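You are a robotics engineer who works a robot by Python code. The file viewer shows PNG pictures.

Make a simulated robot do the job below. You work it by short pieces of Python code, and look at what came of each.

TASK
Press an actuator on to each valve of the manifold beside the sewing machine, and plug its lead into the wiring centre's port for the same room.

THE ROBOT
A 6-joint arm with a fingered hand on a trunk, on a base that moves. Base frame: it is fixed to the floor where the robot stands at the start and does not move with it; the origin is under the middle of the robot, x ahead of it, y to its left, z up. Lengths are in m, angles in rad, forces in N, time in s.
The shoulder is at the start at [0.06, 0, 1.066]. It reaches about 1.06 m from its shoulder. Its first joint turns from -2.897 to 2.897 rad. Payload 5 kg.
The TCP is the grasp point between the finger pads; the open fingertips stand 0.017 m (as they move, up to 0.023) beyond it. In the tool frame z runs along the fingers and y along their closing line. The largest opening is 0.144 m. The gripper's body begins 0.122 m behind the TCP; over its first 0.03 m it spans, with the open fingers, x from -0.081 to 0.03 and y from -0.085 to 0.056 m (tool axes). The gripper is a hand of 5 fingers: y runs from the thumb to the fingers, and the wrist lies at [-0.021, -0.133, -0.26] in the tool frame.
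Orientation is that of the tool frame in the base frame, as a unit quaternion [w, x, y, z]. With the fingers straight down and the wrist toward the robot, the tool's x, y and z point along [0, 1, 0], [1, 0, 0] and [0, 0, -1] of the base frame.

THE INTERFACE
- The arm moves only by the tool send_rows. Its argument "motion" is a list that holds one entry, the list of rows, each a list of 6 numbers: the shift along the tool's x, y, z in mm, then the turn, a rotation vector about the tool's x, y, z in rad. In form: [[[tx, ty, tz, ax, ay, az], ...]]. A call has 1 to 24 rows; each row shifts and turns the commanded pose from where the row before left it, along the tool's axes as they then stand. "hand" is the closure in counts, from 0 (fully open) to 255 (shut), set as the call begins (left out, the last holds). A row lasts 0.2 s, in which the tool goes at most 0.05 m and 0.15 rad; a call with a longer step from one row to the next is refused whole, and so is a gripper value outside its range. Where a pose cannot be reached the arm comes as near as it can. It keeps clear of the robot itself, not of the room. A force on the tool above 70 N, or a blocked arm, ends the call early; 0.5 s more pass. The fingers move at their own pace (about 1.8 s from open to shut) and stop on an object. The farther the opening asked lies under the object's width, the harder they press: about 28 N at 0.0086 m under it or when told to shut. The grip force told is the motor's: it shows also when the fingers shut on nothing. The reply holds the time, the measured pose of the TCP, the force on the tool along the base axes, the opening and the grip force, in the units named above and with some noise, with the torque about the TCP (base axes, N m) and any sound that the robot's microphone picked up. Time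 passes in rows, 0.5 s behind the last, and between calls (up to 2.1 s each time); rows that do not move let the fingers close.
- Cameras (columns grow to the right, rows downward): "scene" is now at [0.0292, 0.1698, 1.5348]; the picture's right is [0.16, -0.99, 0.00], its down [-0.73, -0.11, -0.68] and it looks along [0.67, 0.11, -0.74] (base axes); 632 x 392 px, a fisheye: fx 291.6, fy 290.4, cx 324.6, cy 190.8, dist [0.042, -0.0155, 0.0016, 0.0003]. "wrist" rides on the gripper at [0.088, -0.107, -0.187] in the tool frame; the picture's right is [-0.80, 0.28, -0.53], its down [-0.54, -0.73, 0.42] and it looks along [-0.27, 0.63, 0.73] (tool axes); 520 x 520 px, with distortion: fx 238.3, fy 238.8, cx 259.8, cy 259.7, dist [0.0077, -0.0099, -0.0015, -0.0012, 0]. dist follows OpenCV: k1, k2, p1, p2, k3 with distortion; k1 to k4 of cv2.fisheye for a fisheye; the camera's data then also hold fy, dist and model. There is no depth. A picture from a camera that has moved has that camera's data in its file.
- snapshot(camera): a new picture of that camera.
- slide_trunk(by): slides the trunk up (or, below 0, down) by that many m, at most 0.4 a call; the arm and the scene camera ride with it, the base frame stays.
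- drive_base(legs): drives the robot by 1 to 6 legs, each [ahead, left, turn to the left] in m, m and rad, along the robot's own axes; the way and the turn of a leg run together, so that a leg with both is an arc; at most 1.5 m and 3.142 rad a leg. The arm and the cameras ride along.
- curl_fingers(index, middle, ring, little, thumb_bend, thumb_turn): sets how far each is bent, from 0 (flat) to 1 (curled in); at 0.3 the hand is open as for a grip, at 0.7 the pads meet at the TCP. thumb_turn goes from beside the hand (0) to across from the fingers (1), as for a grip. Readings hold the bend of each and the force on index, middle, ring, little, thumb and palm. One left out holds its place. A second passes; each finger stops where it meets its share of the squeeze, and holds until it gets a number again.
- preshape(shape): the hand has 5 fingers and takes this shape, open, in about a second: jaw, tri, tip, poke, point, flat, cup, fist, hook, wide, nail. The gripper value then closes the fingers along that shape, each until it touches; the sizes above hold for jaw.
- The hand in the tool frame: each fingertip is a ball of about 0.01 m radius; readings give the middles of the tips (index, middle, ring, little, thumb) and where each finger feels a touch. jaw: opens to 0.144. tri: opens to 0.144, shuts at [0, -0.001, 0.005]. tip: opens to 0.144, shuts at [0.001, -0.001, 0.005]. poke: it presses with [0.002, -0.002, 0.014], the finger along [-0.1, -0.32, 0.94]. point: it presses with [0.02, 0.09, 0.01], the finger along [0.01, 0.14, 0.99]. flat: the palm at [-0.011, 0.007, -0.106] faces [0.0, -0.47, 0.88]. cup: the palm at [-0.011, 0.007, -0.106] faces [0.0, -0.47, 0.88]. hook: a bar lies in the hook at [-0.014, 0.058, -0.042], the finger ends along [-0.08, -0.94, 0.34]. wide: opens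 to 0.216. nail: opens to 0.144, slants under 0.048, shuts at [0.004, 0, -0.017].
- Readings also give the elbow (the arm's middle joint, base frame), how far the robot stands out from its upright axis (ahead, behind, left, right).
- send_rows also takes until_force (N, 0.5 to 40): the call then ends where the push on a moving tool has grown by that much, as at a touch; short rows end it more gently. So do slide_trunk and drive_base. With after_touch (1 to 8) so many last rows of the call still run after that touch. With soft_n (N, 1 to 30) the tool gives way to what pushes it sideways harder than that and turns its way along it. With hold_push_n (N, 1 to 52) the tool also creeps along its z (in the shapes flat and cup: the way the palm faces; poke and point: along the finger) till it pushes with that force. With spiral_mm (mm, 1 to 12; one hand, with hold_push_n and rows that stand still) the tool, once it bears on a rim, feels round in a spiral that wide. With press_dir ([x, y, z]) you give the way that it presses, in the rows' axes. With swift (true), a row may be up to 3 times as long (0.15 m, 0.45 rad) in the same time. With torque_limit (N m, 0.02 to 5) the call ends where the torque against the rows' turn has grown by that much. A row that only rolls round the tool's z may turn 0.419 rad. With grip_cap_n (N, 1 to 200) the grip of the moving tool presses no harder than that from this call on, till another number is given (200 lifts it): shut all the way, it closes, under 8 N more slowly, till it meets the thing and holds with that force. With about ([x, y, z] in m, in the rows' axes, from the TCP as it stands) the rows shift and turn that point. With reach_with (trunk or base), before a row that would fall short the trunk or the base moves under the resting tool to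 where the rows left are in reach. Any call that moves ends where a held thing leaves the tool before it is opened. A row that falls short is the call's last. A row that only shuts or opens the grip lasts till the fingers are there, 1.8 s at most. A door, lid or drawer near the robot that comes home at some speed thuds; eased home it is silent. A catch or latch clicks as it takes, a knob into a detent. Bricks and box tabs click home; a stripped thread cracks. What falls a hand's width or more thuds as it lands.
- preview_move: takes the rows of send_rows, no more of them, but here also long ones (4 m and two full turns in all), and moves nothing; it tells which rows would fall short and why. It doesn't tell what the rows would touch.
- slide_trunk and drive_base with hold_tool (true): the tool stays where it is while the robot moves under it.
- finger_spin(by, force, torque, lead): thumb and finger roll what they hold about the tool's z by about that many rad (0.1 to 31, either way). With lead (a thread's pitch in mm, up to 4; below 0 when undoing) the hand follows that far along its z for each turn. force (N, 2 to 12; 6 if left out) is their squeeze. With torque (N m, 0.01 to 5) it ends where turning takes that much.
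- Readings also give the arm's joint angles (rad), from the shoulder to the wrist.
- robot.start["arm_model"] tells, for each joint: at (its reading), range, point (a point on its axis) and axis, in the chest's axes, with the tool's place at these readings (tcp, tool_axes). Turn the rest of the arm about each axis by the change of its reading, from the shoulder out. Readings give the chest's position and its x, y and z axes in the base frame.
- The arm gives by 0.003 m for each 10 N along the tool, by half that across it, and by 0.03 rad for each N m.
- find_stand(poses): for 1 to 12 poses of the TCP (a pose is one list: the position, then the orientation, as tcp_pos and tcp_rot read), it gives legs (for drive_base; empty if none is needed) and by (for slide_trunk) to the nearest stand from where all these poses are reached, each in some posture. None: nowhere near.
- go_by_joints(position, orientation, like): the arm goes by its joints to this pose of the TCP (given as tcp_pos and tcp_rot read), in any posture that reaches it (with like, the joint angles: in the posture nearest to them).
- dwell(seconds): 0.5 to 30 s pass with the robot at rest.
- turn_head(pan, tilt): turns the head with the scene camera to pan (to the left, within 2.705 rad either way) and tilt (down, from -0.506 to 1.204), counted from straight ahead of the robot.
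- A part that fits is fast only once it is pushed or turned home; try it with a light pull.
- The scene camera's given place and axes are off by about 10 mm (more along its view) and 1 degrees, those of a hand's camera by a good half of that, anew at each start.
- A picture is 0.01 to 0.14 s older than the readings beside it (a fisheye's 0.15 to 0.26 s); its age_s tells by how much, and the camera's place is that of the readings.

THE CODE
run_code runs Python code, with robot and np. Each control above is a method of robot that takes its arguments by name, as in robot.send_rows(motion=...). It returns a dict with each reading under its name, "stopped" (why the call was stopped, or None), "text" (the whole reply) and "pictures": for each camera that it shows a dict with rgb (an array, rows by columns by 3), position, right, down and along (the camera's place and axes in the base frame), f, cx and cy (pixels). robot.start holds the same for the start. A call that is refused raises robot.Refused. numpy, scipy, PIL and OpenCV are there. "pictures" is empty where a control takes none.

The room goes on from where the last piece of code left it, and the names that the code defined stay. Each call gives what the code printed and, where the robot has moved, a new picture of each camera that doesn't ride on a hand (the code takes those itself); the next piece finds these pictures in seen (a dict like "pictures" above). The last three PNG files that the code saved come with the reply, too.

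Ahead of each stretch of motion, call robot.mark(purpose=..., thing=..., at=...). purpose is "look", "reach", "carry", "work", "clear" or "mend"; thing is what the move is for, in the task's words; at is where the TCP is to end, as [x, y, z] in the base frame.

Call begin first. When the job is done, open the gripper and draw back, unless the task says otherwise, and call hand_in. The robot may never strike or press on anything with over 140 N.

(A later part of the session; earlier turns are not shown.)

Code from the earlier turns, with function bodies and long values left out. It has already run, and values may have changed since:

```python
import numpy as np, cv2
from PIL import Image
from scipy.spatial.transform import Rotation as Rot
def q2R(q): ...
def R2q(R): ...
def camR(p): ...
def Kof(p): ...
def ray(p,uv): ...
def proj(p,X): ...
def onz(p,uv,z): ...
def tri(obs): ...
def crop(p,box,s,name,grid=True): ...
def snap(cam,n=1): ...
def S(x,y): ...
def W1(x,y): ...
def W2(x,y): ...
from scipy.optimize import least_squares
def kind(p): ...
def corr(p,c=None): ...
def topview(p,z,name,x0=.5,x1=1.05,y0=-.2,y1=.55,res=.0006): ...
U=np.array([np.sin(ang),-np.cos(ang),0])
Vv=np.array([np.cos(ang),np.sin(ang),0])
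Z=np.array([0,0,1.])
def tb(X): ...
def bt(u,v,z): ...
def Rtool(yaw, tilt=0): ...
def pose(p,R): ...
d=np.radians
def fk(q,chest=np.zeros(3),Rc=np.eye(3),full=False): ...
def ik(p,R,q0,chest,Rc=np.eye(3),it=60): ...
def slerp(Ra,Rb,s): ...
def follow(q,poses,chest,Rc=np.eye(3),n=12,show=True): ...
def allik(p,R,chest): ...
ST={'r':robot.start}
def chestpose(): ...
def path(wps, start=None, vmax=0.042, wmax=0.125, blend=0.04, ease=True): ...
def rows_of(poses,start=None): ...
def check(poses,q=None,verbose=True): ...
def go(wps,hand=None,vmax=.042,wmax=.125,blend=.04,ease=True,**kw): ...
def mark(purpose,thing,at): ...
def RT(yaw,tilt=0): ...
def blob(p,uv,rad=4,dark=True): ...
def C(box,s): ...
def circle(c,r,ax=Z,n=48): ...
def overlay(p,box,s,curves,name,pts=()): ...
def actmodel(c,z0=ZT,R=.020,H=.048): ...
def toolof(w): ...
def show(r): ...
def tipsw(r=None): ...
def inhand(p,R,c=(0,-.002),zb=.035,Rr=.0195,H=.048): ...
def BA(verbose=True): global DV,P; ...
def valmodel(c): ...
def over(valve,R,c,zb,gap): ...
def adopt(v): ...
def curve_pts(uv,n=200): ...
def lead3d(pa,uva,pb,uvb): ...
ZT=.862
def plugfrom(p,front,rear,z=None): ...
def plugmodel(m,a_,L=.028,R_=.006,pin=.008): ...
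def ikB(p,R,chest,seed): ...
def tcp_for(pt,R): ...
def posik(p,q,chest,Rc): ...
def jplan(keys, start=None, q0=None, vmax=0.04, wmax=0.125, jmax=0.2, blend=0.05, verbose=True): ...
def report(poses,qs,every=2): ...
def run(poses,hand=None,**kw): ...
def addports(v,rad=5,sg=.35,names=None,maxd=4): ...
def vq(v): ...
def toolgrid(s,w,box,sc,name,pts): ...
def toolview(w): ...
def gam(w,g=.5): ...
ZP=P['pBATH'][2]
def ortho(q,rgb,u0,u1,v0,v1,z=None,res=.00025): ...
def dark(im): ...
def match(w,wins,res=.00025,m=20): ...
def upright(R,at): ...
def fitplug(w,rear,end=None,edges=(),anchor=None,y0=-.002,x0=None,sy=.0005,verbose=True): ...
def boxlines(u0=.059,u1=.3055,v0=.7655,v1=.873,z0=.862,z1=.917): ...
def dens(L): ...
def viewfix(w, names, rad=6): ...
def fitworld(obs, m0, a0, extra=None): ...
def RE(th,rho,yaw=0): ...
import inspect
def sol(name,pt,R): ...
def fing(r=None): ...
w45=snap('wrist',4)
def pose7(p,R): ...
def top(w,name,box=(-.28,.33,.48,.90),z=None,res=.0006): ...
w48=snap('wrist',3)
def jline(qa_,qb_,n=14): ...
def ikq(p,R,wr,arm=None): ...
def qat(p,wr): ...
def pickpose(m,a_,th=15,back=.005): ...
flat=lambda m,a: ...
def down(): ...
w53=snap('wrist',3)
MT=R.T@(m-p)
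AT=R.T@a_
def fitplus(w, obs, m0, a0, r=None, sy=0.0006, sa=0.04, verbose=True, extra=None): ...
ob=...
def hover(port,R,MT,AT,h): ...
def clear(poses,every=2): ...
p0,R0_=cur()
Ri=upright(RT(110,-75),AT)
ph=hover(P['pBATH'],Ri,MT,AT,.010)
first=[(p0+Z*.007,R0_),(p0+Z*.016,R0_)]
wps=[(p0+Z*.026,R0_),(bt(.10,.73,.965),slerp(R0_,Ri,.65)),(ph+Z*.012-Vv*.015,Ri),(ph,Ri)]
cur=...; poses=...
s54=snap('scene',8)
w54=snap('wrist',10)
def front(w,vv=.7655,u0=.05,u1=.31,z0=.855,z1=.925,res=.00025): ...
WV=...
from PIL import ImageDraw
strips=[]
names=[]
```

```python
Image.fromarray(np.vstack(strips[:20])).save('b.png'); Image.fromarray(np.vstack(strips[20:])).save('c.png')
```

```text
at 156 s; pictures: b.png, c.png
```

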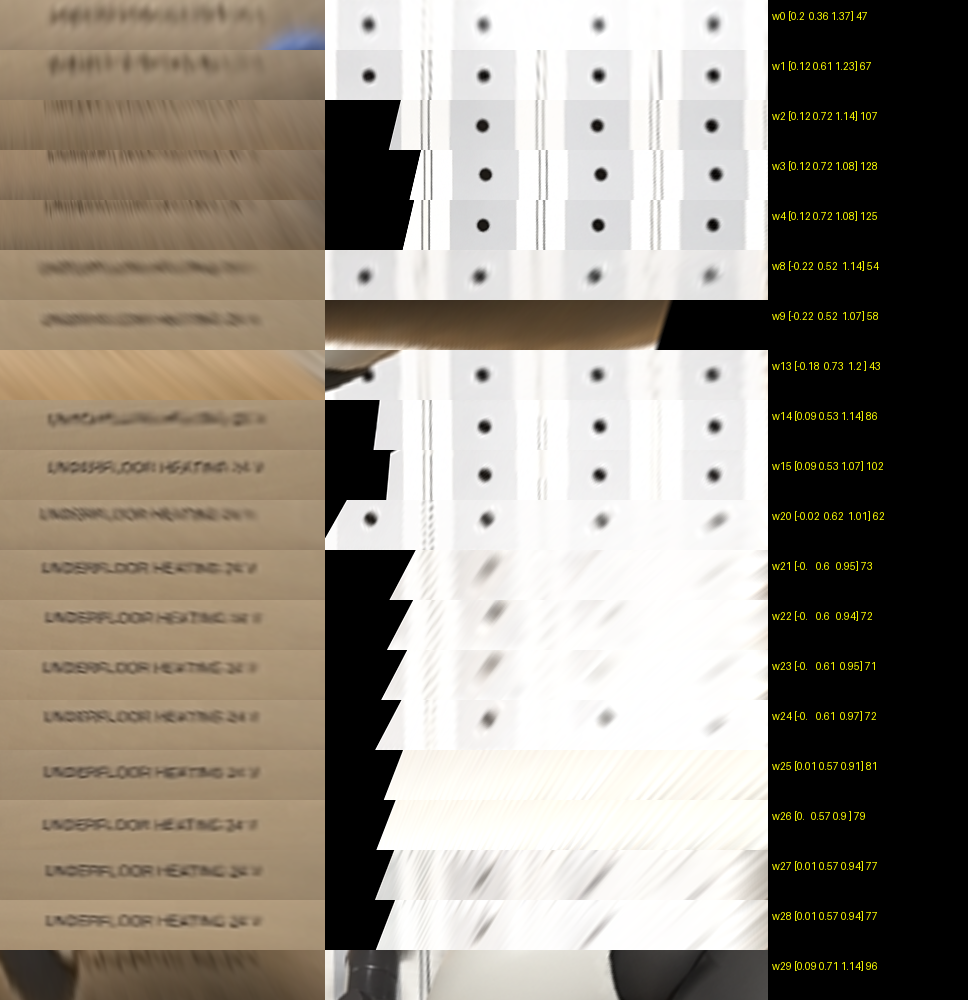

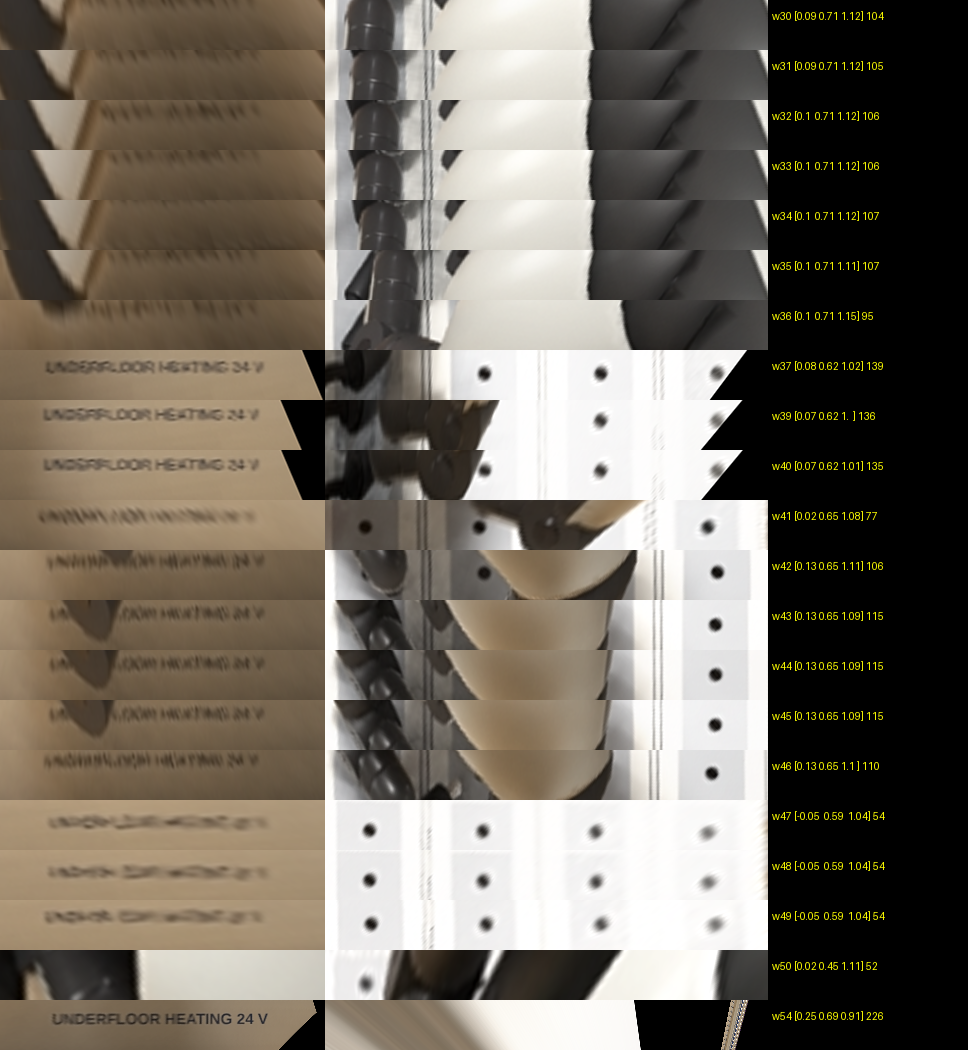

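```python
from scipy.ndimage import gaussian_filter,map_coordinates
from scipy.optimize import minimize
VF=.7635
TU0,TU1,TZ0,TZ1,TR=.128,.238,.884,.899,.0002
T_=front(w54,VF,TU0,TU1,TZ0,TZ1,TR).astype(float).mean(2)
bg=cv2.morphologyEx(T_,cv2.MORPH_CLOSE,np.ones((15,15))); TT=np.clip(1-T_/gaussian_filter(bg,5),0,1); TT[TT<.06]=0
cols=np.where(TT.max(0)>.3)[0]; rws=np.where(TT.max(1)>.3)[0]; tl_=TU0+cols[0]*TR; tr_=TU0+cols[-1]*TR; tz_=TZ1-rws.mean()*TR; print(tl_,tr_,tz_,len(rws)*TR)
def rays(q,uv):
    K=np.array([[q['f'],0,q['cx']],[0,q.get('fy',q['f']),q['cy']],[0,0,1]]); n=cv2.undistortPoints(np.array(uv,float).reshape(-1,1,2),K,np.array(q['dist'])).reshape(-1,2)
    return n[:,:1]*q['right']+n[:,1:]*q['down']+q['along']
def textfit(w,umin=0,ss=3):
    q=corr(w); cs=proj(q,np.array([bt(u,VF,z) for u in(.125,.24) for z in(.878,.906)])); x0,y0=np.maximum(cs.min(0).astype(int)-3,0); x1,y1=np.minimum(cs.max(0).astype(int)+4,520)
    xs=(np.arange((x1-x0)*ss)+.5)/ss-.5+x0; ys=(np.arange((y1-y0)*ss)+.5)/ss-.5+y0; XX,YY=np.meshgrid(xs,ys)
    D=rays(q,np.c_[XX.ravel(),YY.ravel()]); o=q['position']; t=(VF-o@Vv)/(D@Vv); uu=((o@U)+t*(D@U)).reshape(XX.shape); zz=(o[2]+t*D[:,2]).reshape(XX.shape)
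    dn_=lambda A:A.reshape(y1-y0,ss,x1-x0,ss).mean((1,3))
    u1,z1=dn_(uu),dn_(zz); msk=(u1>max(.13,umin))&(u1<.238)&(z1>.878)&(z1<.906); I=np.log(w['rgb'][y0:y1,x0:x1].astype(float).mean(2)+1)[msk]
    un=(u1[msk]-.184)/.05; zn=(z1[msk]-.89)/.01; Bm=np.c_[np.ones_like(un),un,un**2,un**3,zn,zn**2,un*zn]
    def cost(x):
        f=(uu-tl_-x[0]*1e-3)/(tr_-tl_+(x[1]-x[0])*1e-3); ur=tl_+f*(tr_-tl_); zr=zz-(x[2]+(x[3]-x[2])*f)*1e-3
        S=dn_(gaussian_filter(map_coordinates(TT,[(TZ1-zr)/TR,(ur-TU0)/TR],order=1),.55*ss))[msk]
        A=np.c_[Bm,S]; c_,*_=np.linalg.lstsq(A,I,rcond=None); r0=I-Bm@np.linalg.lstsq(Bm,I,rcond=None)[0]
        return ((I-A@c_)**2).sum()/(r0**2).sum() if c_[-1]<0 else 1.
    best=min([(cost([a,a,b,b]),a,b) for a in np.arange(-5,5.1,1) for b in np.arange(-5,9,1.5)])
    s=minimize(cost,[best[1],best[1],best[2],best[2]],method='Nelder-Mead',options=dict(xatol=.02,fatol=1e-5,initial_simplex=np.array([best[1],best[1],best[2],best[2]])+np.r_[np.zeros((1,4)),np.eye(4)*.6])); x=s.x
    return proj(q,bt(tl_+x[0]*1e-3,VF,tz_+x[2]*1e-3)),proj(q,bt(tr_+x[1]*1e-3,VF,tz_+x[3]*1e-3)),s.fun,x
VW={'w1':'BKSH','w2':'KSH','w3':'KSH','w4':'KSH','w14':'KSH','w15':'KSH','w20':'BKS','w24':'KS','w37':'KSH','w39':'SH','w40':'KSH','w41':'BKH','w46':'H','w47':'BKSH','w49':'BKSH','w8':'BKSH','w54':''}
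PN={'B':'pBATH','K':'pKIT','S':'pSTUDY','H':'pHALL'}; OB={}
for k,ps_ in VW.items():
    w=WV[k] if k!='w54' else w54; a,b,f,x=textfit(w); OB[k]={'L':a,'R':b}
    for n in ps_:
        u0=proj(corr(w),P[PN[n]]); u0=blob(w,u0,6); OB[k][n]=blob(w,u0,6)
    print(k,'%.2f'%f,x.round(1),[tb(onz(corr(w),OB[k][n],ZP)-P[PN[n]])[:2]*1000 for n in ps_][:2])
```

```text
0.1388 0.2378 0.8895891891891892 0.0074
w1 0.35 [-0.3  1.1 -0.7 -0.9] [array([ 0.1, -0.5]), array([ 0. , -0.4])]
w2 0.47 [-0.9 -0.2 -1.4 -0.9] [array([-0.7, -0.3]), array([-0.9, -0.4])]
w3 0.32 [1.  0.5 0.1 0.6] [array([0.9, 0.3]), array([1. , 0.3])]
w4 0.36 [-0.4 -1.4 -0.9 -0. ] [array([-0.4, -0.1]), array([-0.4, -0.1])]
w14 0.32 [ 0.7  0.3 -1.  -1.4] [array([ 0.4, -0.8]), array([ 0.4, -0.7])]
w15 0.26 [ 0.6 -0.4 -0.  -0.2] [array([0.6, 0.1]), array([ 0.3, -0.1])]
w20 0.19 [-1.4 -1.7  1.3  0.7] [array([0.9, 3.1]), array([1.5, 2.9])]
w24 0.20 [ 0.  -1.2  0.7  0.5] [array([2.5, 3.1]), array([3.7, 3.8])]
w37 0.30 [-0.2  0.7 -0.1 -0.3] [array([0.4, 0.6]), array([1. , 0.7])]
Traceback (most recent call last):
  File "code116", line 31, in <module>
    u0=proj(corr(w),P[PN[n]]); u0=blob(w,u0,6); OB[k][n]=blob(w,u0,6)
                                  ~~~~^^^^^^^^
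  File "code12", line 6, in blob
    m=(xs-c[0])**2+(ys-c[1])**2<=rad**2; v=g[ys,xs]; bg=np.percentile(v[m],75 if dark else 25)
                                           ~^^^^^^^
IndexError: index 520 is out of bounds for axis 0 with size 520
at 156 s; pictures: none, as the robot has not moved
```

```python
TT[:,int((.2305-TU0)/TR):]=0
cols=np.where(TT.max(0)>.3)[0]; rws=np.where(TT.max(1)>.3)[0]; tl_=TU0+cols[0]*TR; tr_=TU0+cols[-1]*TR; tz_=TZ1-rws.mean()*TR; print(tl_,tr_,tz_,len(rws)*TR)
VW['w39']='S';VW['w40']='KS';VW['w37']='KS'
OB={}
for k,ps_ in VW.items():
    w=WV[k] if k!='w54' else w54; a,b,f,x=textfit(w); OB[k]={'L':a,'R':b}
    for n in ps_:
        u0=proj(corr(w),P[PN[n]]); u0=blob(w,u0,5); OB[k][n]=blob(w,u0,5)
    print(k,'%.2f'%f,x.round(1))
def moved(w,x):
    q=corr(w); Rr=Rot.from_rotvec(x[3:]).as_matrix(); return dict(q,position=q['position']+x[:3],right=Rr@q['right'],down=Rr@q['down'],along=Rr@q['along'])
def boxpts(g):
    u0,v0,z0,yw,pitch,vf,tl,tr,tz=g; ex=np.cos(yw)*U+np.sin(yw)*Vv; ey=np.cross(Z,ex); o=bt(u0,v0,z0)
    D={n:o+ex*(i-1.5)*pitch for i,n in enumerate('BKSH')}; D['L']=o+ex*tl+ey*vf+Z*tz; D['R']=o+ex*tr+ey*vf+Z*tz; return D
KS=list(OB); WV['w54']=w54
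def res(x):
    D=boxpts(x[:9]); r=[]
    for i,k in enumerate(KS):
        y=x[9+6*i:15+6*i]; q=moved(WV[k],y)
        for n,uv in OB[k].items(): r+=list((proj(q,D[n])-uv)/(.25 if n in 'LR' else .12))
        r+=list(y[:3]/.001)+list(y[3:]/.002)
    return np.array(r)
g0=[.18215,.8232,ZP,0,.0598,VF-.8232,tl_-.18215,tr_-.18215,tz_-ZP]
sB=least_squares(res,np.r_[g0,np.zeros(6*len(KS))],x_scale=.001,loss='soft_l1'); GB=sB.x[:9]; cov=np.linalg.inv(sB.jac.T@sB.jac)
print(GB.round(5),np.sqrt(np.diag(cov))[:9].round(5),'rms',np.sqrt((sB.fun**2).mean()))
for i,k in enumerate(KS): print(k,(tb(sB.x[9+6*i:12+6*i])*1000).round(1),(sB.x[12+6*i:15+6*i]*1000).round(1))
```

```text
0.1388 0.2262 0.8922 0.0046
w1 0.33 [ 0.1 -0.1 -0.6 -1.1]
w2 0.46 [-0.8 -0.6 -1.3 -1.1]
w3 0.31 [1.  0.3 0.  0.6]
w4 0.36 [-0.4 -2.1 -0.9 -0.3]
w14 0.30 [ 0.7 -0.  -1.2 -1.1]
w15 0.24 [ 0.6 -0.3 -0.  -0.2]
w20 0.16 [-1.2 -2.6  1.2  0.9]
w24 0.18 [ 0.  -1.1  0.7  0.4]
w37 0.25 [ 0.1  0.3 -0.1 -0.2]
w39 0.24 [-0.8 -1.6  1.1  0.9]
w40 0.24 [-0.7 -1.5  1.1  0.9]
w41 0.27 [-1.4 -2.8 -0.9 -1. ]
w46 0.62 [-1.  -2.1  0.8  1.3]
w47 0.24 [ 2.7  1.7 -2.1 -2.4]
w49 0.21 [ 0.8 -0.3  0.1  0.1]
w8 0.18 [-0.8 -2.7 -0.8 -0.7]
w54 0.13 [-0. -0.  0. -0.]
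[ 1.8210e-01  8.2298e-01  9.1735e-01  4.1000e-04  5.9730e-02 -5.9530e-02
 -4.3370e-02  4.3270e-02 -2.5040e-02] [0.00044 0.00057 0.00048 0.00094 0.00015 0.00019 0.00015 0.00018 0.00014] rms 1.451437507188901
w1 [-0.2  0.1  0.2] [ 0.4 -0.3 -0.6]
w2 [ 0.4 -0.   0.3] [-1.  -0.8  0.1]
w3 [-0.8 -0.1 -0.4] [ 0.2 -0.5 -0.6]
w4 [0.3 0.2 0.1] [-0.6  0.4 -0.3]
w14 [-0.3  0.7  0.2] [ 0.8 -0.1 -0. ]
w15 [-0.9 -0.6  0.5] [-0.5 -0.3 -0.2]
w20 [ 0.5 -0.4 -0.9] [-3.2  0.7  0.5]
w24 [-0.5 -0.5 -0.1] [0.1 1.  0.3]
w37 [ 0.5  1.  -0.7] [ 0.5 -0.2  1.6]
w39 [ 0.5 -0.5 -0.6] [-0.7 -0.   0.9]
w40 [ 0.6 -0.1 -0.9] [-0.7 -0.3  0.5]
w41 [ 1.3 -0.2  1. ] [-0.7 -0.4  0. ]
w46 [ 0.6 -0.5  0. ] [-0.2  0.  -1.8]
w47 [-1.7  0.7  0.6] [-3.  -1.8  0.4]
w49 [-1.1 -0.1 -0. ] [-0.8 -0.2 -0.4]
w8 [1.4 0.1 0.6] [ 0.4 -0.3 -0.5]
w54 [-1.   0.5 -0.1] [-0.1 -0.1 -0.1]
at 156 s; pictures: none, as the robot has not moved
```

```python
BX=boxpts(GB)
def locate(w,umin=0,verbose=True):
    a,b,f,x=textfit(w,umin)
    s=least_squares(lambda y:np.r_[(proj(moved(w,y),BX['L'])-a)/.25,(proj(moved(w,y),BX['R'])-b)/.25,y[:3]/.0012,y[3:]/.0015],np.zeros(6),x_scale=.001); y=s.x
    if verbose: print('   locate fit %.2f'%f,(tb(y[:3])*1000).round(1),(y[3:]*1000).round(1))
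    p,R=toolof(w); q=corr(w); Rr=Rot.from_rotvec(y[3:]).as_matrix()
    return q['position']+y[:3]+Rr@(p-q['position']),Rr@R
FEAT={'rear':-.014,'front':.013,'end':-.0222,'tip':.0218}
def fitplus(w,obs,m0,a0,sg=.0005,sth=.05,say=.05,verbose=True):
    # in-hand fit; the gripped point keeps its place along the camera's ray
    q=corr(toolview(w)); g0=m0-a0*.006; dv=g0-q['position']; dv/=np.linalg.norm(dv)
    def mk(x):
        at=np.array([np.cos(x[3]),x[4],np.sin(x[3])]); return x[:3],at/np.linalg.norm(at)
    def res(x):
        m,at=mk(x); o=[]
        for k,uv in obs:
            if k=='edge':
                n=np.cross(ray(q,uv),at); n/=np.linalg.norm(n); o.append((abs(n@(m-q['position']))-.0059)/.0003)
            else: o+=list((proj(q,m+at*FEAT[k])-uv)/.35)
        g=m-at*.006
        return o+[(g-g0)[1]/sg,(x[3]-np.arcsin(a0[2]))/sth,(x[4]-a0[1])/say]
    s=least_squares(res,np.r_[m0,np.arcsin(a0[2]),a0[1]],x_scale=[.001]*3+[.05]*2); m,at=mk(s.x)
    if verbose: print('   m',m.round(4),'theta %.1f ay %.3f'%(np.degrees(s.x[3]),s.x[4]),'tip',(m+at*.0218).round(4),np.round(s.fun,1))
    return m,at
MT0,AT0=MT.copy(),AT.copy()
fitplus(w53,ob,MT0,AT0)
c=C((225,280,300,335),14)
ob54=[('front',c(320.5,263)),('tip',c(178,212)),('end',c(840,468)),('edge',c(356,168)),('edge',c(520,238)),('edge',c(750,342)),('edge',c(285,358)),('edge',c(455,417))]
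MT,AT=fitplus(w54,ob54,MT0,AT0)
p,R=locate(w54); tip=p+R@(MT+AT*.0218); print('tip-port',tb(tip-BX['B'])*1000,'axis',tb(R@AT))
def plugm(m,a_): return [circle(m+a_*.013,.006,a_),circle(m-a_*.014,.006,a_),circle(m+a_*.0218,.00275,a_),np.array([m-a_*.0222,m+a_*.0218])]
overlay(toolview(w54),(225,280,300,335),14,plugm(MT,AT),'a.png')
```

```text
m [ 0.0095 -0.002  -0.013 ] theta 16.1 ay -0.003 tip [ 0.0305 -0.002  -0.0069] [ 0.1 -0.9  1.4 -0.3 -0.4 -1.3  0.6 -1.5  0.7  0.5 -0.7  0.5  0.3]
   m [ 0.0088 -0.0021 -0.0112] theta 16.2 ay -0.032 tip [ 0.0297 -0.0028 -0.0052] [-0.6 -0.1  1.6 -0.4 -0.9  0.3  1.2  0.4 -1.8  0.7 -0.9 -0.6  0.6 -0.3]
   locate fit 0.13 [-1.   0.5 -0.1] [-0.1 -0.  -0. ]
tip-port [-0.8  4.   9.1] axis [ 0.0068  0.0245 -0.9997]
at 156 s; pictures: a.png
```

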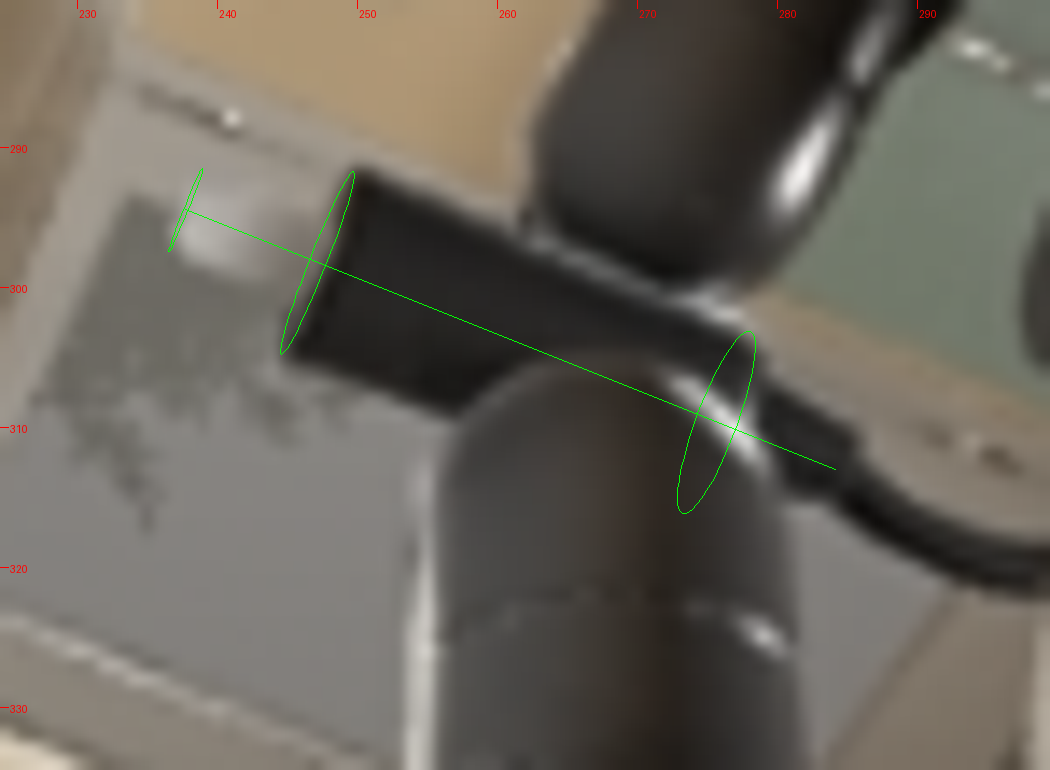

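```python
TIP=np.array([.0300,-.0034,-.0060]); AT=np.array([.964,-.05,.26]); AT/=np.linalg.norm(AT); MT=TIP-AT*.0218
def tiperr(w,n,umin=0):
    p,R=locate(w,umin); e=p+R@TIP-BX[n]; print('   tip-port mm',tb(e)*1000,'axis',tb(R@AT).round(3)); return e
def shift(dw,n=1,**kw):
    R=cur()[1]; row=[float(x) for x in R.T@dw*1000/n]+[0,0,0]; return show(robot.send_rows(motion=[[row]*n],**kw))
e=tiperr(w54,'B'); mark('work','plug of the black lead',cur()[0]-e-Z*.009)
r=shift(-e+Z*.002,2); fing()
w55=snap('wrist',6); e=tiperr(w55,'B'); overlay(toolview(w55),(225,280,300,335),14,plugm(MT,AT),'a.png')
```

```text
locate fit 0.13 [-1.   0.5 -0.1] [-0.1 -0.  -0. ]
   tip-port mm [0.  3.4 9.1] axis [ 0.03   0.012 -1.   ]
t 157.0 stopped: None | tb [0.0876 0.8334 0.9469] F [0.3, 1.0, -1.1] T [0.04, -0.03, -0.05] w 0.0069 gf 4.8 [3.0, 0.1, 0.0, 0.0, 3.1, 0.1] q [ 0.09  0.91  0.    1.32 -1.17 -1.62  0.02]
   > touch: [[0.0031, 0.0054, -0.0112], -, -, -, [0.003, -0.0071, -0.0121]]
   idx [ 0.0048  0.0117 -0.0157] thb [ 0.0036 -0.0149 -0.0191] dist 0.0268 touch [0.0031, 0.0054, -0.0112] [0.003, -0.0071, -0.0121] bend [0.74, 1.0, 1.0, 1.0, 0.53, 1.0] meanF None
   locate fit 0.17 [-0.7  0.1 -0. ] [-0.5 -0.2  0.1]
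   tip-port mm [ 1.6 -1.3  1.9] axis [ 0.03   0.012 -1.   ]
at 157 s; pictures: scene, a.png
```

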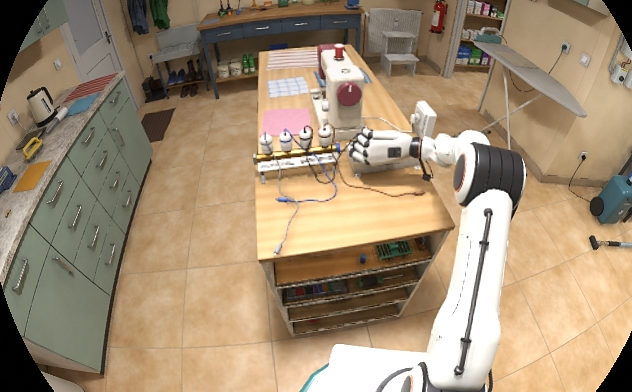

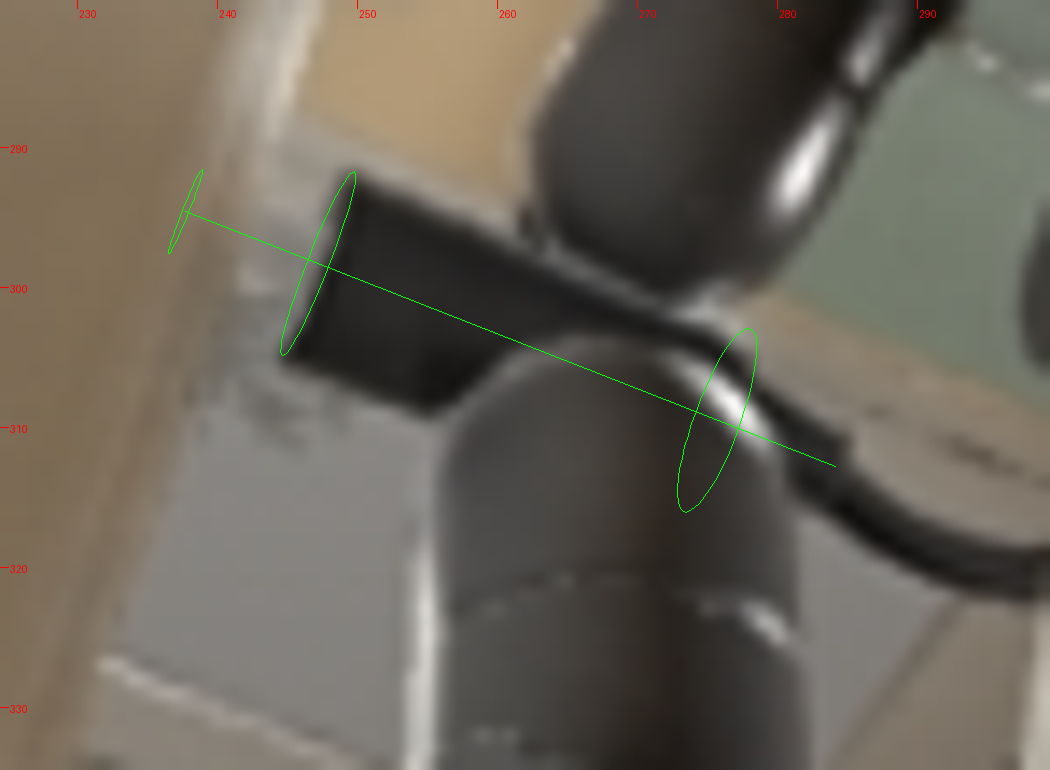

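```python
TIP=np.array([.0300,-.0036,-.0059]); AT=np.array([.97,-.05,.235]); AT/=np.linalg.norm(AT); MT=TIP-AT*.0218
e=tiperr(w55,'B'); R=cur()[1]; lat=-(e-Z*e[2]); dn=R.T@(-Z)
rows=[[float(x) for x in R.T@lat*1000+dn*.5]+[0,0,0]]+[[float(x) for x in dn*1.3]+[0,0,0]]*5
r=show(robot.send_rows(motion=[rows],until_force=2.5)); fing()
w56=snap('wrist',6); e=tiperr(w56,'B'); overlay(toolview(w56),(225,280,300,335),14,plugm(MT,AT),'a.png')
```

```text
locate fit 0.17 [-0.7  0.1 -0. ] [-0.5 -0.2  0.1]
   tip-port mm [ 1.8 -1.1  1.9] axis [ 0.039 -0.012 -0.999]
t 158.7 stopped: stopped in row 6: the force on the tool changed by as much as was asked; the commanded pose now lies on the row's line, as far along as the tool got | tb [0.0862 0.8338 0.9434] F [-0.3, -2.1, -0.3] T [-0.03, 0.0, 0.02] w 0.0069 gf 5.3 [3.8, 0.1, 0.1, 0.0, 4.4, 0.0] q [ 0.09  0.92  0.    1.32 -1.17 -1.61  0.01]
   > touch: [[0.0011, 0.0049, -0.0094], -, -, -, [0.0032, -0.0075, -0.0098]]
   > stopped in row 6: the force on the tool changed by as much as was asked; the commanded pose now lies on the row's line, as far along as the tool got
   idx [ 0.0048  0.0117 -0.0157] thb [ 0.0036 -0.0149 -0.0191] dist 0.0268 touch [0.0011, 0.0049, -0.0094] [0.0032, -0.0075, -0.0098] bend [0.74, 1.0, 1.0, 1.0, 0.53, 1.0] meanF None
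   locate fit 0.15 [-2.3  0.3 -0.7] [-0.4 -0.1  0.1]
   tip-port mm [-1.1 -0.5 -2.3] axis [ 0.04  -0.01  -0.999]
at 159 s; pictures: scene, a.png
```

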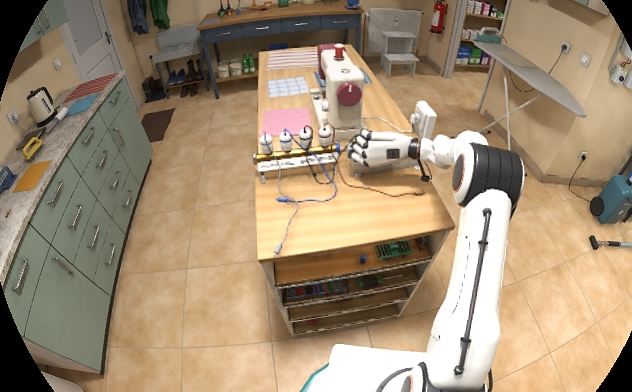

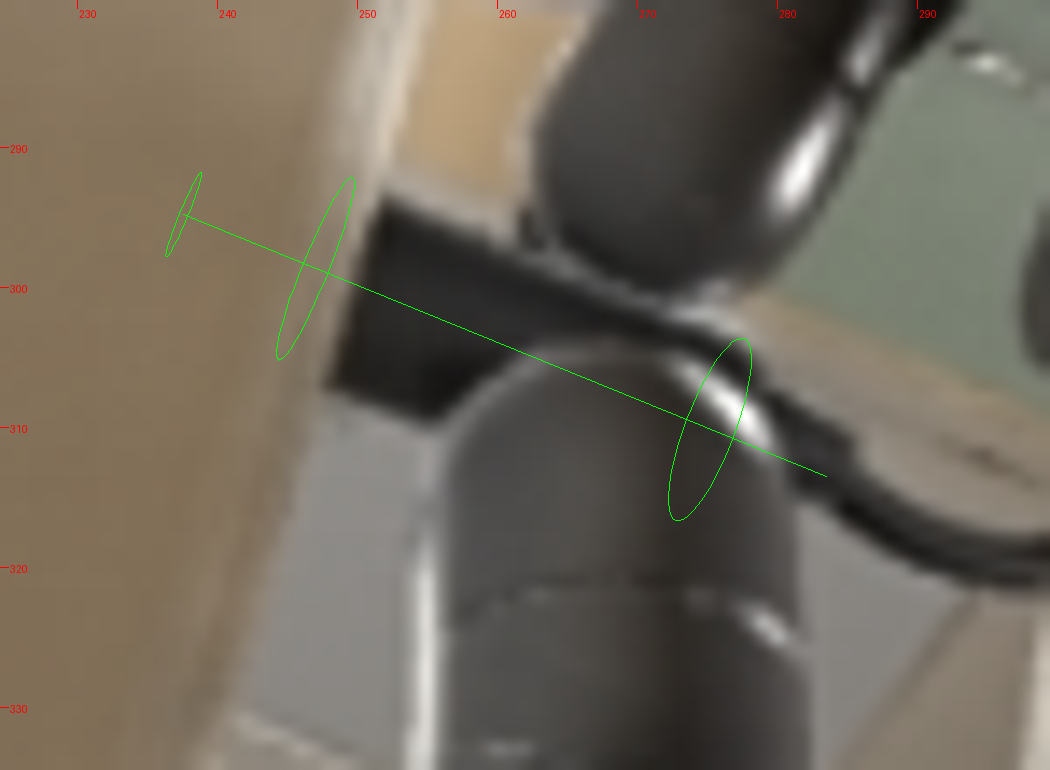

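```python
R=cur()[1]; dn=R.T@(-Z)
rows=[[float(x) for x in R.T@bt(.5,0,0)+dn*.5]+[0,0,0]]+[[float(x) for x in dn*1.0]+[0,0,0]]+[[float(x) for x in dn*2.]+[0,0,0]]*5
r=show(robot.send_rows(motion=[rows],hand=255,grip_cap_n=22,until_force=15)); fing()
w57=snap('wrist',6); e=tiperr(w57,'B'); overlay(toolview(w57),(225,280,300,335),14,plugm(MT,AT),'a.png'); print(r['text'][-400:])
```

```text
t 160.4 stopped: None | tb [0.0862 0.834  0.9383] F [-1.0, -1.1, 13.2] T [-0.13, 0.13, 0.01] w 0.003 gf 21.8 [22.3, 0.1, 0.1, 0.0, 20.9, 0.1] q [ 0.09  0.93  0.    1.31 -1.17 -1.61  0.  ]
   > touch: [[0.003, 0.0053, -0.0105], -, -, -, [0.0014, -0.007, -0.0101]]
   idx [ 0.0054  0.0114 -0.015 ] thb [ 0.0005 -0.0151 -0.0182] dist 0.0271 touch [0.003, 0.0053, -0.0105] [0.0014, -0.007, -0.0101] bend [0.74, 1.0, 1.0, 1.0, 0.54, 1.0] meanF None
   locate fit 0.15 [-1.4  0.8 -0.3] [-0.8 -0.3 -0. ]
   tip-port mm [-0.2  0.4 -7.1] axis [ 0.041 -0.008 -0.999]
.312, -1.168, -1.613, 0.0]
elbow: [0.3671, -0.0291, 1.2437]
joints allow a turn about the tool's z of: [6.283, -2.793]
trunk travel left (down, up): [-0.475, 0.115]
robot x, y, heading: [0.0029, 0.0012, -0.002]
stands out: [0.843, 0.319, 0.319, 0.319]
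chest position: [0.0015, 0.0001, 1.065]
chest axes: [[1.0, 0.0, -0.0008], [0.0, 1.0, -0.0002], [0.0008, 0.0002, 1.0]]
head pan, tilt: [0.155, 0.826]
at 160 s; pictures: scene, a.png
```

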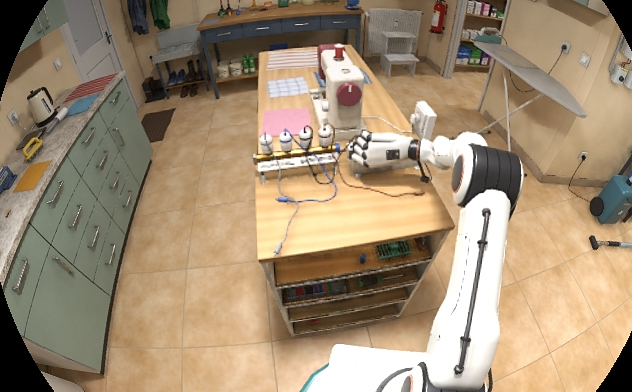

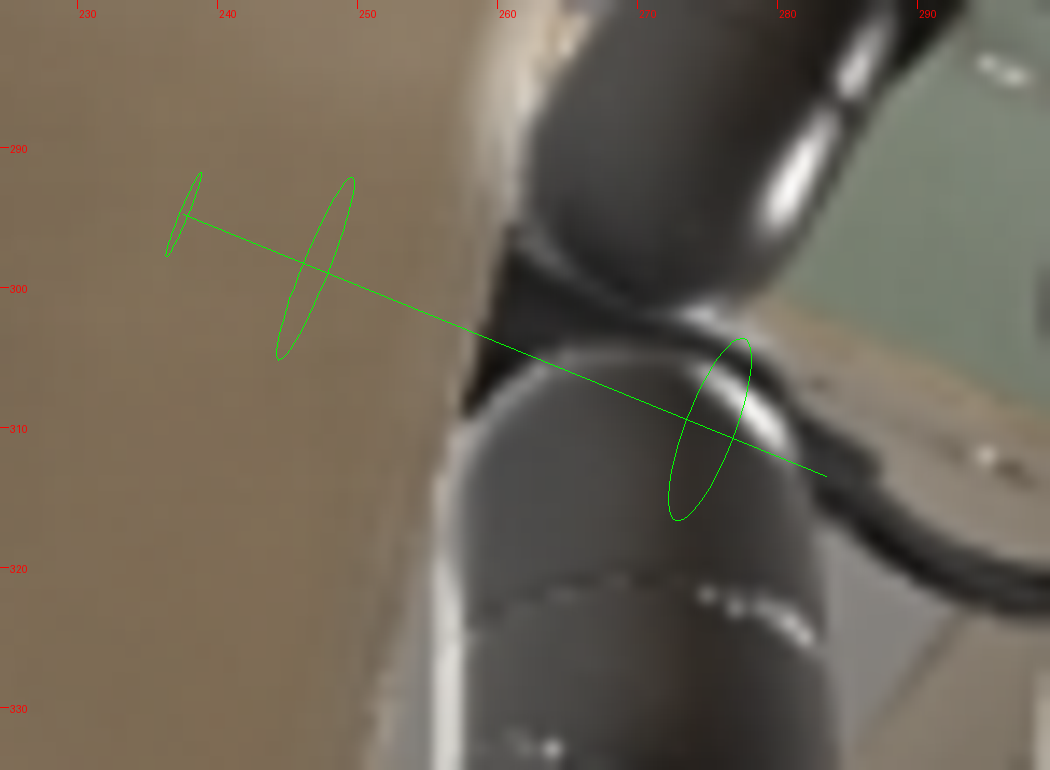

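```python
R=cur()[1]; dn=R.T@(-Z)
rows=[[float(x) for x in dn*2.]+[0,0,0]]*4
r=show(robot.send_rows(motion=[rows],hand=255,grip_cap_n=28,until_force=10)); fing()
w58=snap('wrist',6); e=tiperr(w58,'B'); overlay(toolview(w58),(235,280,310,335),14,plugm(MT,AT),'a.png')
```

```text
t 161.5 stopped: None | tb [0.0869 0.8335 0.9327] F [-0.5, -1.1, 18.3] T [-0.06, 0.13, 0.05] w 0.0031 gf 27.8 [25.6, 0.0, 0.0, 0.1, 27.7, 0.1] q [ 0.09  0.94  0.    1.31 -1.16 -1.61 -0.01]
   > touch: [[0.002, 0.0055, -0.0099], -, -, -, [0.0015, -0.0072, -0.0116]]
   > heard: snap
   idx [ 0.0049  0.0104 -0.0158] thb [ 0.0005 -0.0151 -0.0182] dist 0.0260 touch [0.002, 0.0055, -0.0099] [0.0015, -0.0072, -0.0116] bend [0.74, 1.0, 1.0, 1.0, 0.54, 1.0] meanF None
   locate fit 0.16 [-1.4  0.7 -0.3] [-0.5 -0.2 -0.1]
   tip-port mm [  0.6  -0.2 -12.6] axis [ 0.041 -0.006 -0.999]
at 162 s; pictures: scene, a.png
```

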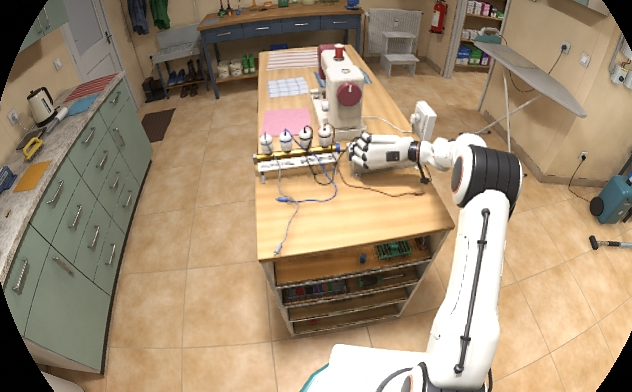

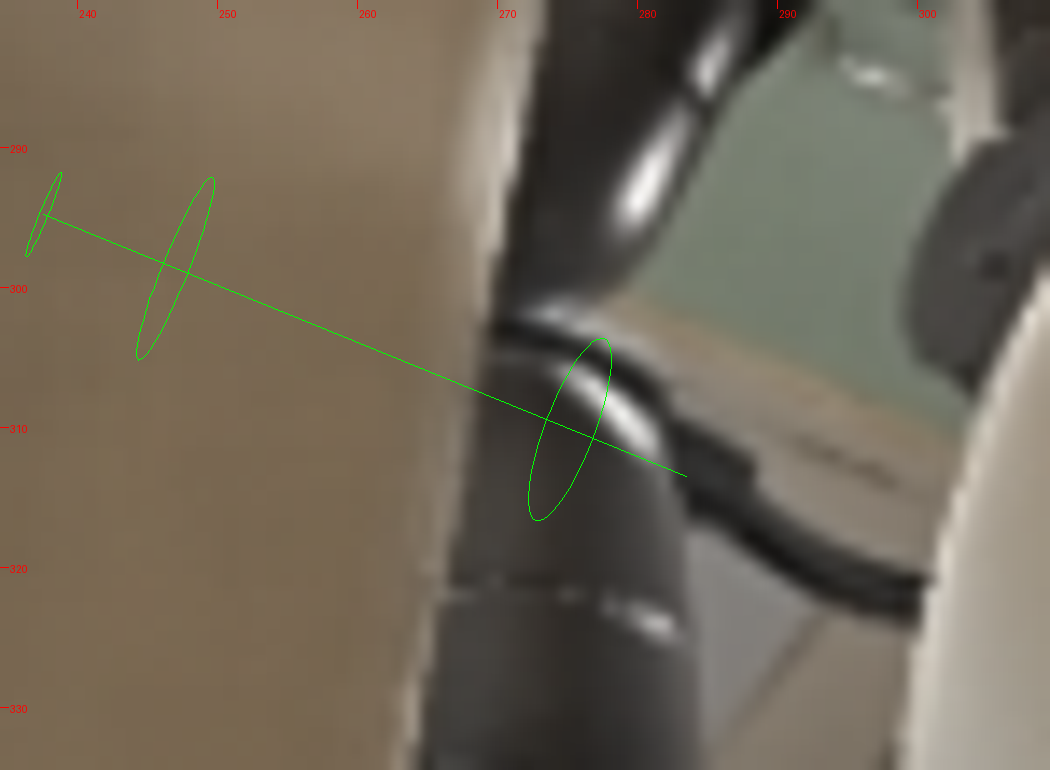

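```python
R=cur()[1]; up=R.T@Z
r=show(robot.send_rows(motion=[[[float(x) for x in up*k]+[0,0,0] for k in (4,4,3.5,3,0,0)]],hand=255,grip_cap_n=18)); fing()
w59=snap('wrist',4); e=tiperr(w59,'B'); overlay(toolview(w59),(235,280,310,335),14,plugm(MT,AT),'a.png')
```

```text
t 162.8 stopped: None | tb [0.0864 0.835  0.9359] F [2.5, -1.7, -7.6] T [0.03, -0.09, -0.01] w 0.0026 gf 18.5 [16.2, 0.0, 0.0, 0.1, 20.1, 0.0] q [ 0.09  0.92  0.    1.32 -1.17 -1.62  0.  ]
   > mean force: [1.51, -1.95, -6.05]
   > touch: [[0.005, 0.0041, -0.0105], -, -, -, [0.0066, -0.0079, -0.0106]]
   idx [ 0.0064  0.01   -0.0153] thb [ 0.005  -0.0152 -0.0188] dist 0.0255 touch [0.005, 0.0041, -0.0105] [0.0066, -0.0079, -0.0106] bend [0.74, 1.0, 1.0, 1.0, 0.53, 1.0] meanF [1.51, -1.95, -6.05]
   locate fit 0.16 [-1.1 -0.4  0.6] [-0.  -0.1  0.2]
   tip-port mm [ 0.3  0.  -8.3] axis [ 0.04  -0.013 -0.999]
at 163 s; pictures: scene, a.png
```

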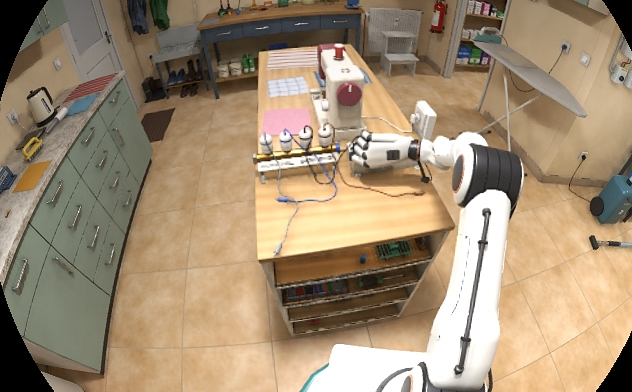

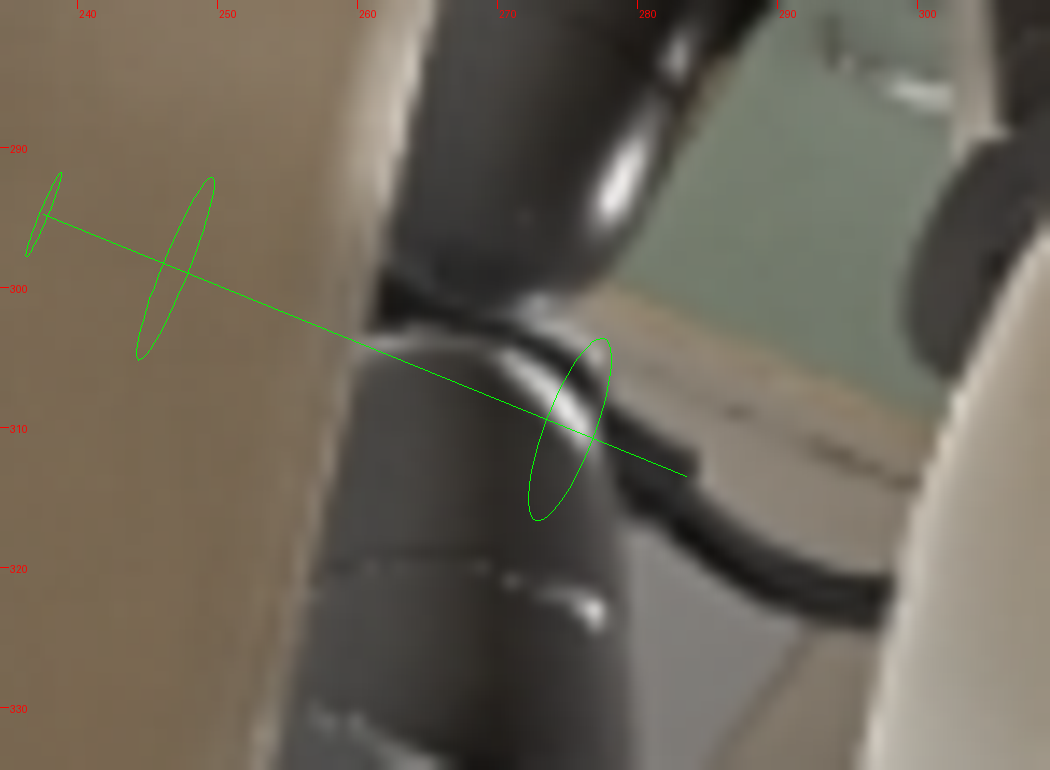

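```python
s59=snap('scene',8); top(s59,'a.png',z=ZT+.006); top(s59,'b.png',box=(-.27,-.13,.48,.60),z=ZT+.006,res=.00015)
mg=bt(-.211,.515,ZT+.006); ag=bt(np.cos(d(-122)),np.sin(d(-122)),0)
pk,Rp=pickpose(mg,ag); p0,R0_=cur(); p0=p0+Z*.004
wps=[(p0-R0_[:,2]*.04+Z*.008,R0_),(bt(.02,.64,.985),slerp(R0_,Rp,.5)),(pk+Z*.05+U*.02,Rp),(pk+Z*.028,Rp)]
poses=[(p0,R0_)]+path(wps,start=(p0,R0_),blend=.04); clear(poses,2)
```

```text
0 tip [0.094 0.823 0.912] cam [0.257 0.675 0.886] idx [0.044 0.767 0.93 ] minz 0.885 [ 0.09  0.92  1.32 -1.17 -1.62  0.01] e0.0000
2 tip [0.103 0.781 0.932] cam [0.264 0.63  0.909] idx [0.053 0.725 0.951] minz 0.909 [ 0.13  0.79  1.48 -1.19 -1.63  0.01] e0.0000
4 tip [0.08  0.731 0.943] cam [0.226 0.564 0.951] idx [0.025 0.686 0.974] minz 0.951 [ 0.11  0.6   1.69 -1.28 -1.48  0.16] e0.0000
6 tip [0.056 0.683 0.954] cam [0.186 0.509 0.997] idx [-0.002  0.651  0.995] minz 0.969 [ 0.07  0.44  1.83 -1.4  -1.35  0.38] e0.0000
8 tip [0.032 0.636 0.967] cam [0.147 0.464 1.045] idx [-0.027  0.62   1.014] minz 0.982 [ 0.03  0.31  1.92 -1.54 -1.26  0.66] e0.0000
10 tip [-0.008  0.596  0.968] cam [0.094 0.434 1.08 ] idx [-0.066  0.595  1.018] minz 0.984 [-0.05  0.22  1.98 -1.67 -1.17  0.96] e0.0000
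12 tip [-0.067  0.563  0.953] cam [0.023 0.419 1.096] idx [-0.124  0.579  1.003] minz 0.970 [-0.18  0.19  2.03 -1.78 -1.06  1.25] e0.0000
14 tip [-0.126  0.531  0.938] cam [-0.045  0.414  1.108] idx [-0.18   0.563  0.984] minz 0.957 [-0.31  0.21  2.04 -1.88 -1.    1.56] e0.0000
16 tip [-0.185  0.502  0.923] cam [-0.11   0.416  1.113] idx [-0.234  0.547  0.962] minz 0.943 [-0.42  0.26  2.03 -1.93 -0.98  1.85] e0.0000
18 tip [-0.221  0.494  0.897] cam [-0.147  0.418  1.091] idx [-0.269  0.543  0.933] minz 0.918 [-0.5   0.32  2.03 -1.91 -0.91  1.88] e0.0000
at 163 s; pictures: a.png, b.png
```

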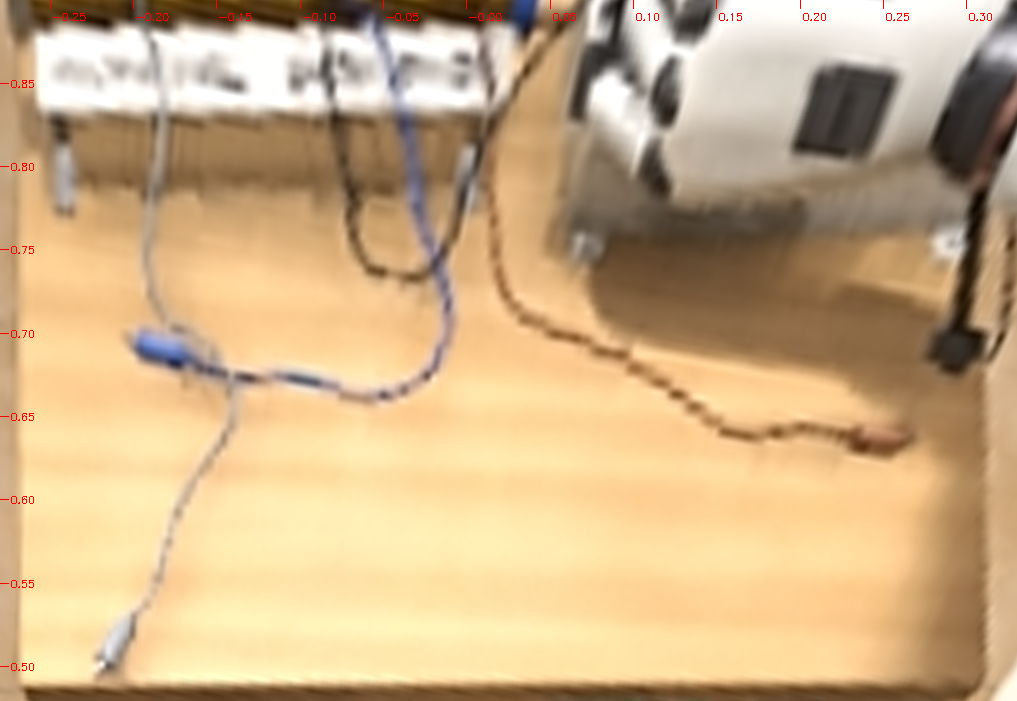

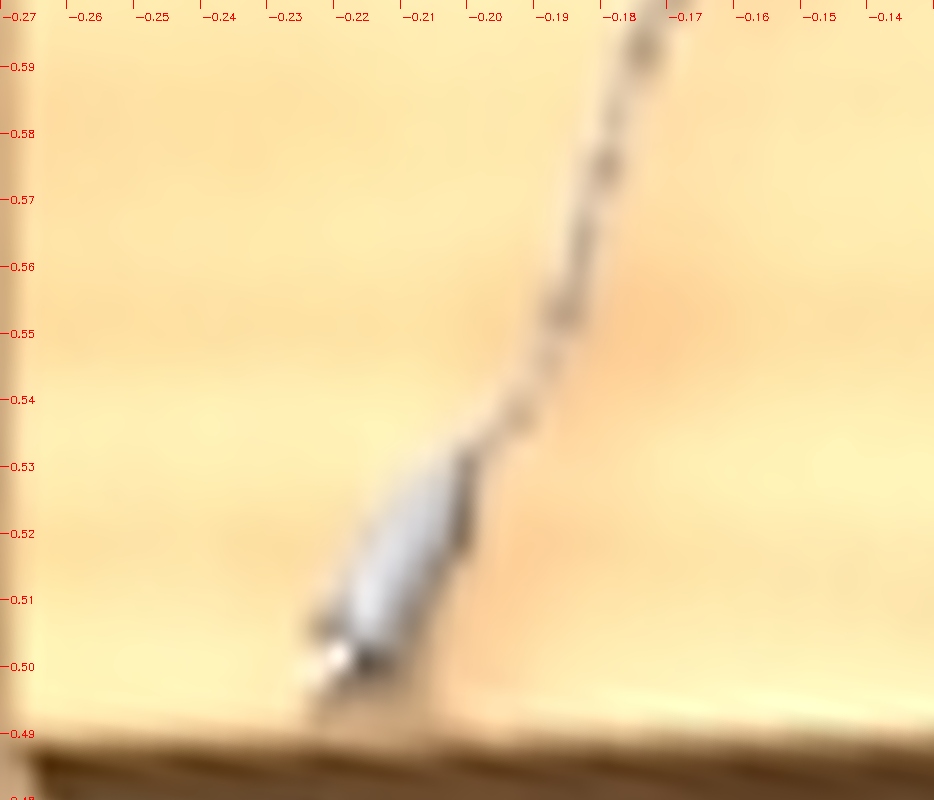

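```python
mark('clear','plug of the black lead',poses[2][0])
rows=rows_of(poses,start=(p0,R0_))
r=show(robot.send_rows(motion=[rows[:1]],hand=210))
mark('reach','plug of the grey lead',pk)
r=show(robot.send_rows(motion=[rows[1:]])); print(r['fingertips'])
w60=snap('wrist',4); overlay(w60,(215,255,325,365),9,plugm(mg,ag),'a.png'); s60=snap('scene',6); crop(s60,(250,110,430,210),6,'b.png')
```

```text
t 165.3 stopped: None | tb [0.0863 0.8352 0.9356] F [0.0, -0.3, -0.4] T [-0.03, 0.02, -0.03] w 0.0259 gf 0.2 [0.0, 0.0, 0.0, 0.0, 0.1, 0.0] q [ 0.09  0.93  0.    1.31 -1.17 -1.62  0.  ]
   > mean force: [-0.31, -0.45, -0.29]
t 170.2 stopped: None | tb [-0.2117  0.5187  0.8788] F [-0.4, 0.0, -0.3] T [0.0, 0.02, 0.01] w 0.0259 gf 0.0 [0.1, 0.1, 0.0, 0.0, 0.0, 0.0] q [-0.5   0.33  0.    2.02 -1.89 -0.9   1.86]
[[0.0024, 0.0231, -0.016], [-0.0134, -0.0054, -0.0666], [-0.0356, -0.0102, -0.0781], [-0.0523, -0.0121, -0.0878], [0.003, -0.0244, -0.0183]]
at 170 s; pictures: scene, a.png, b.png
```

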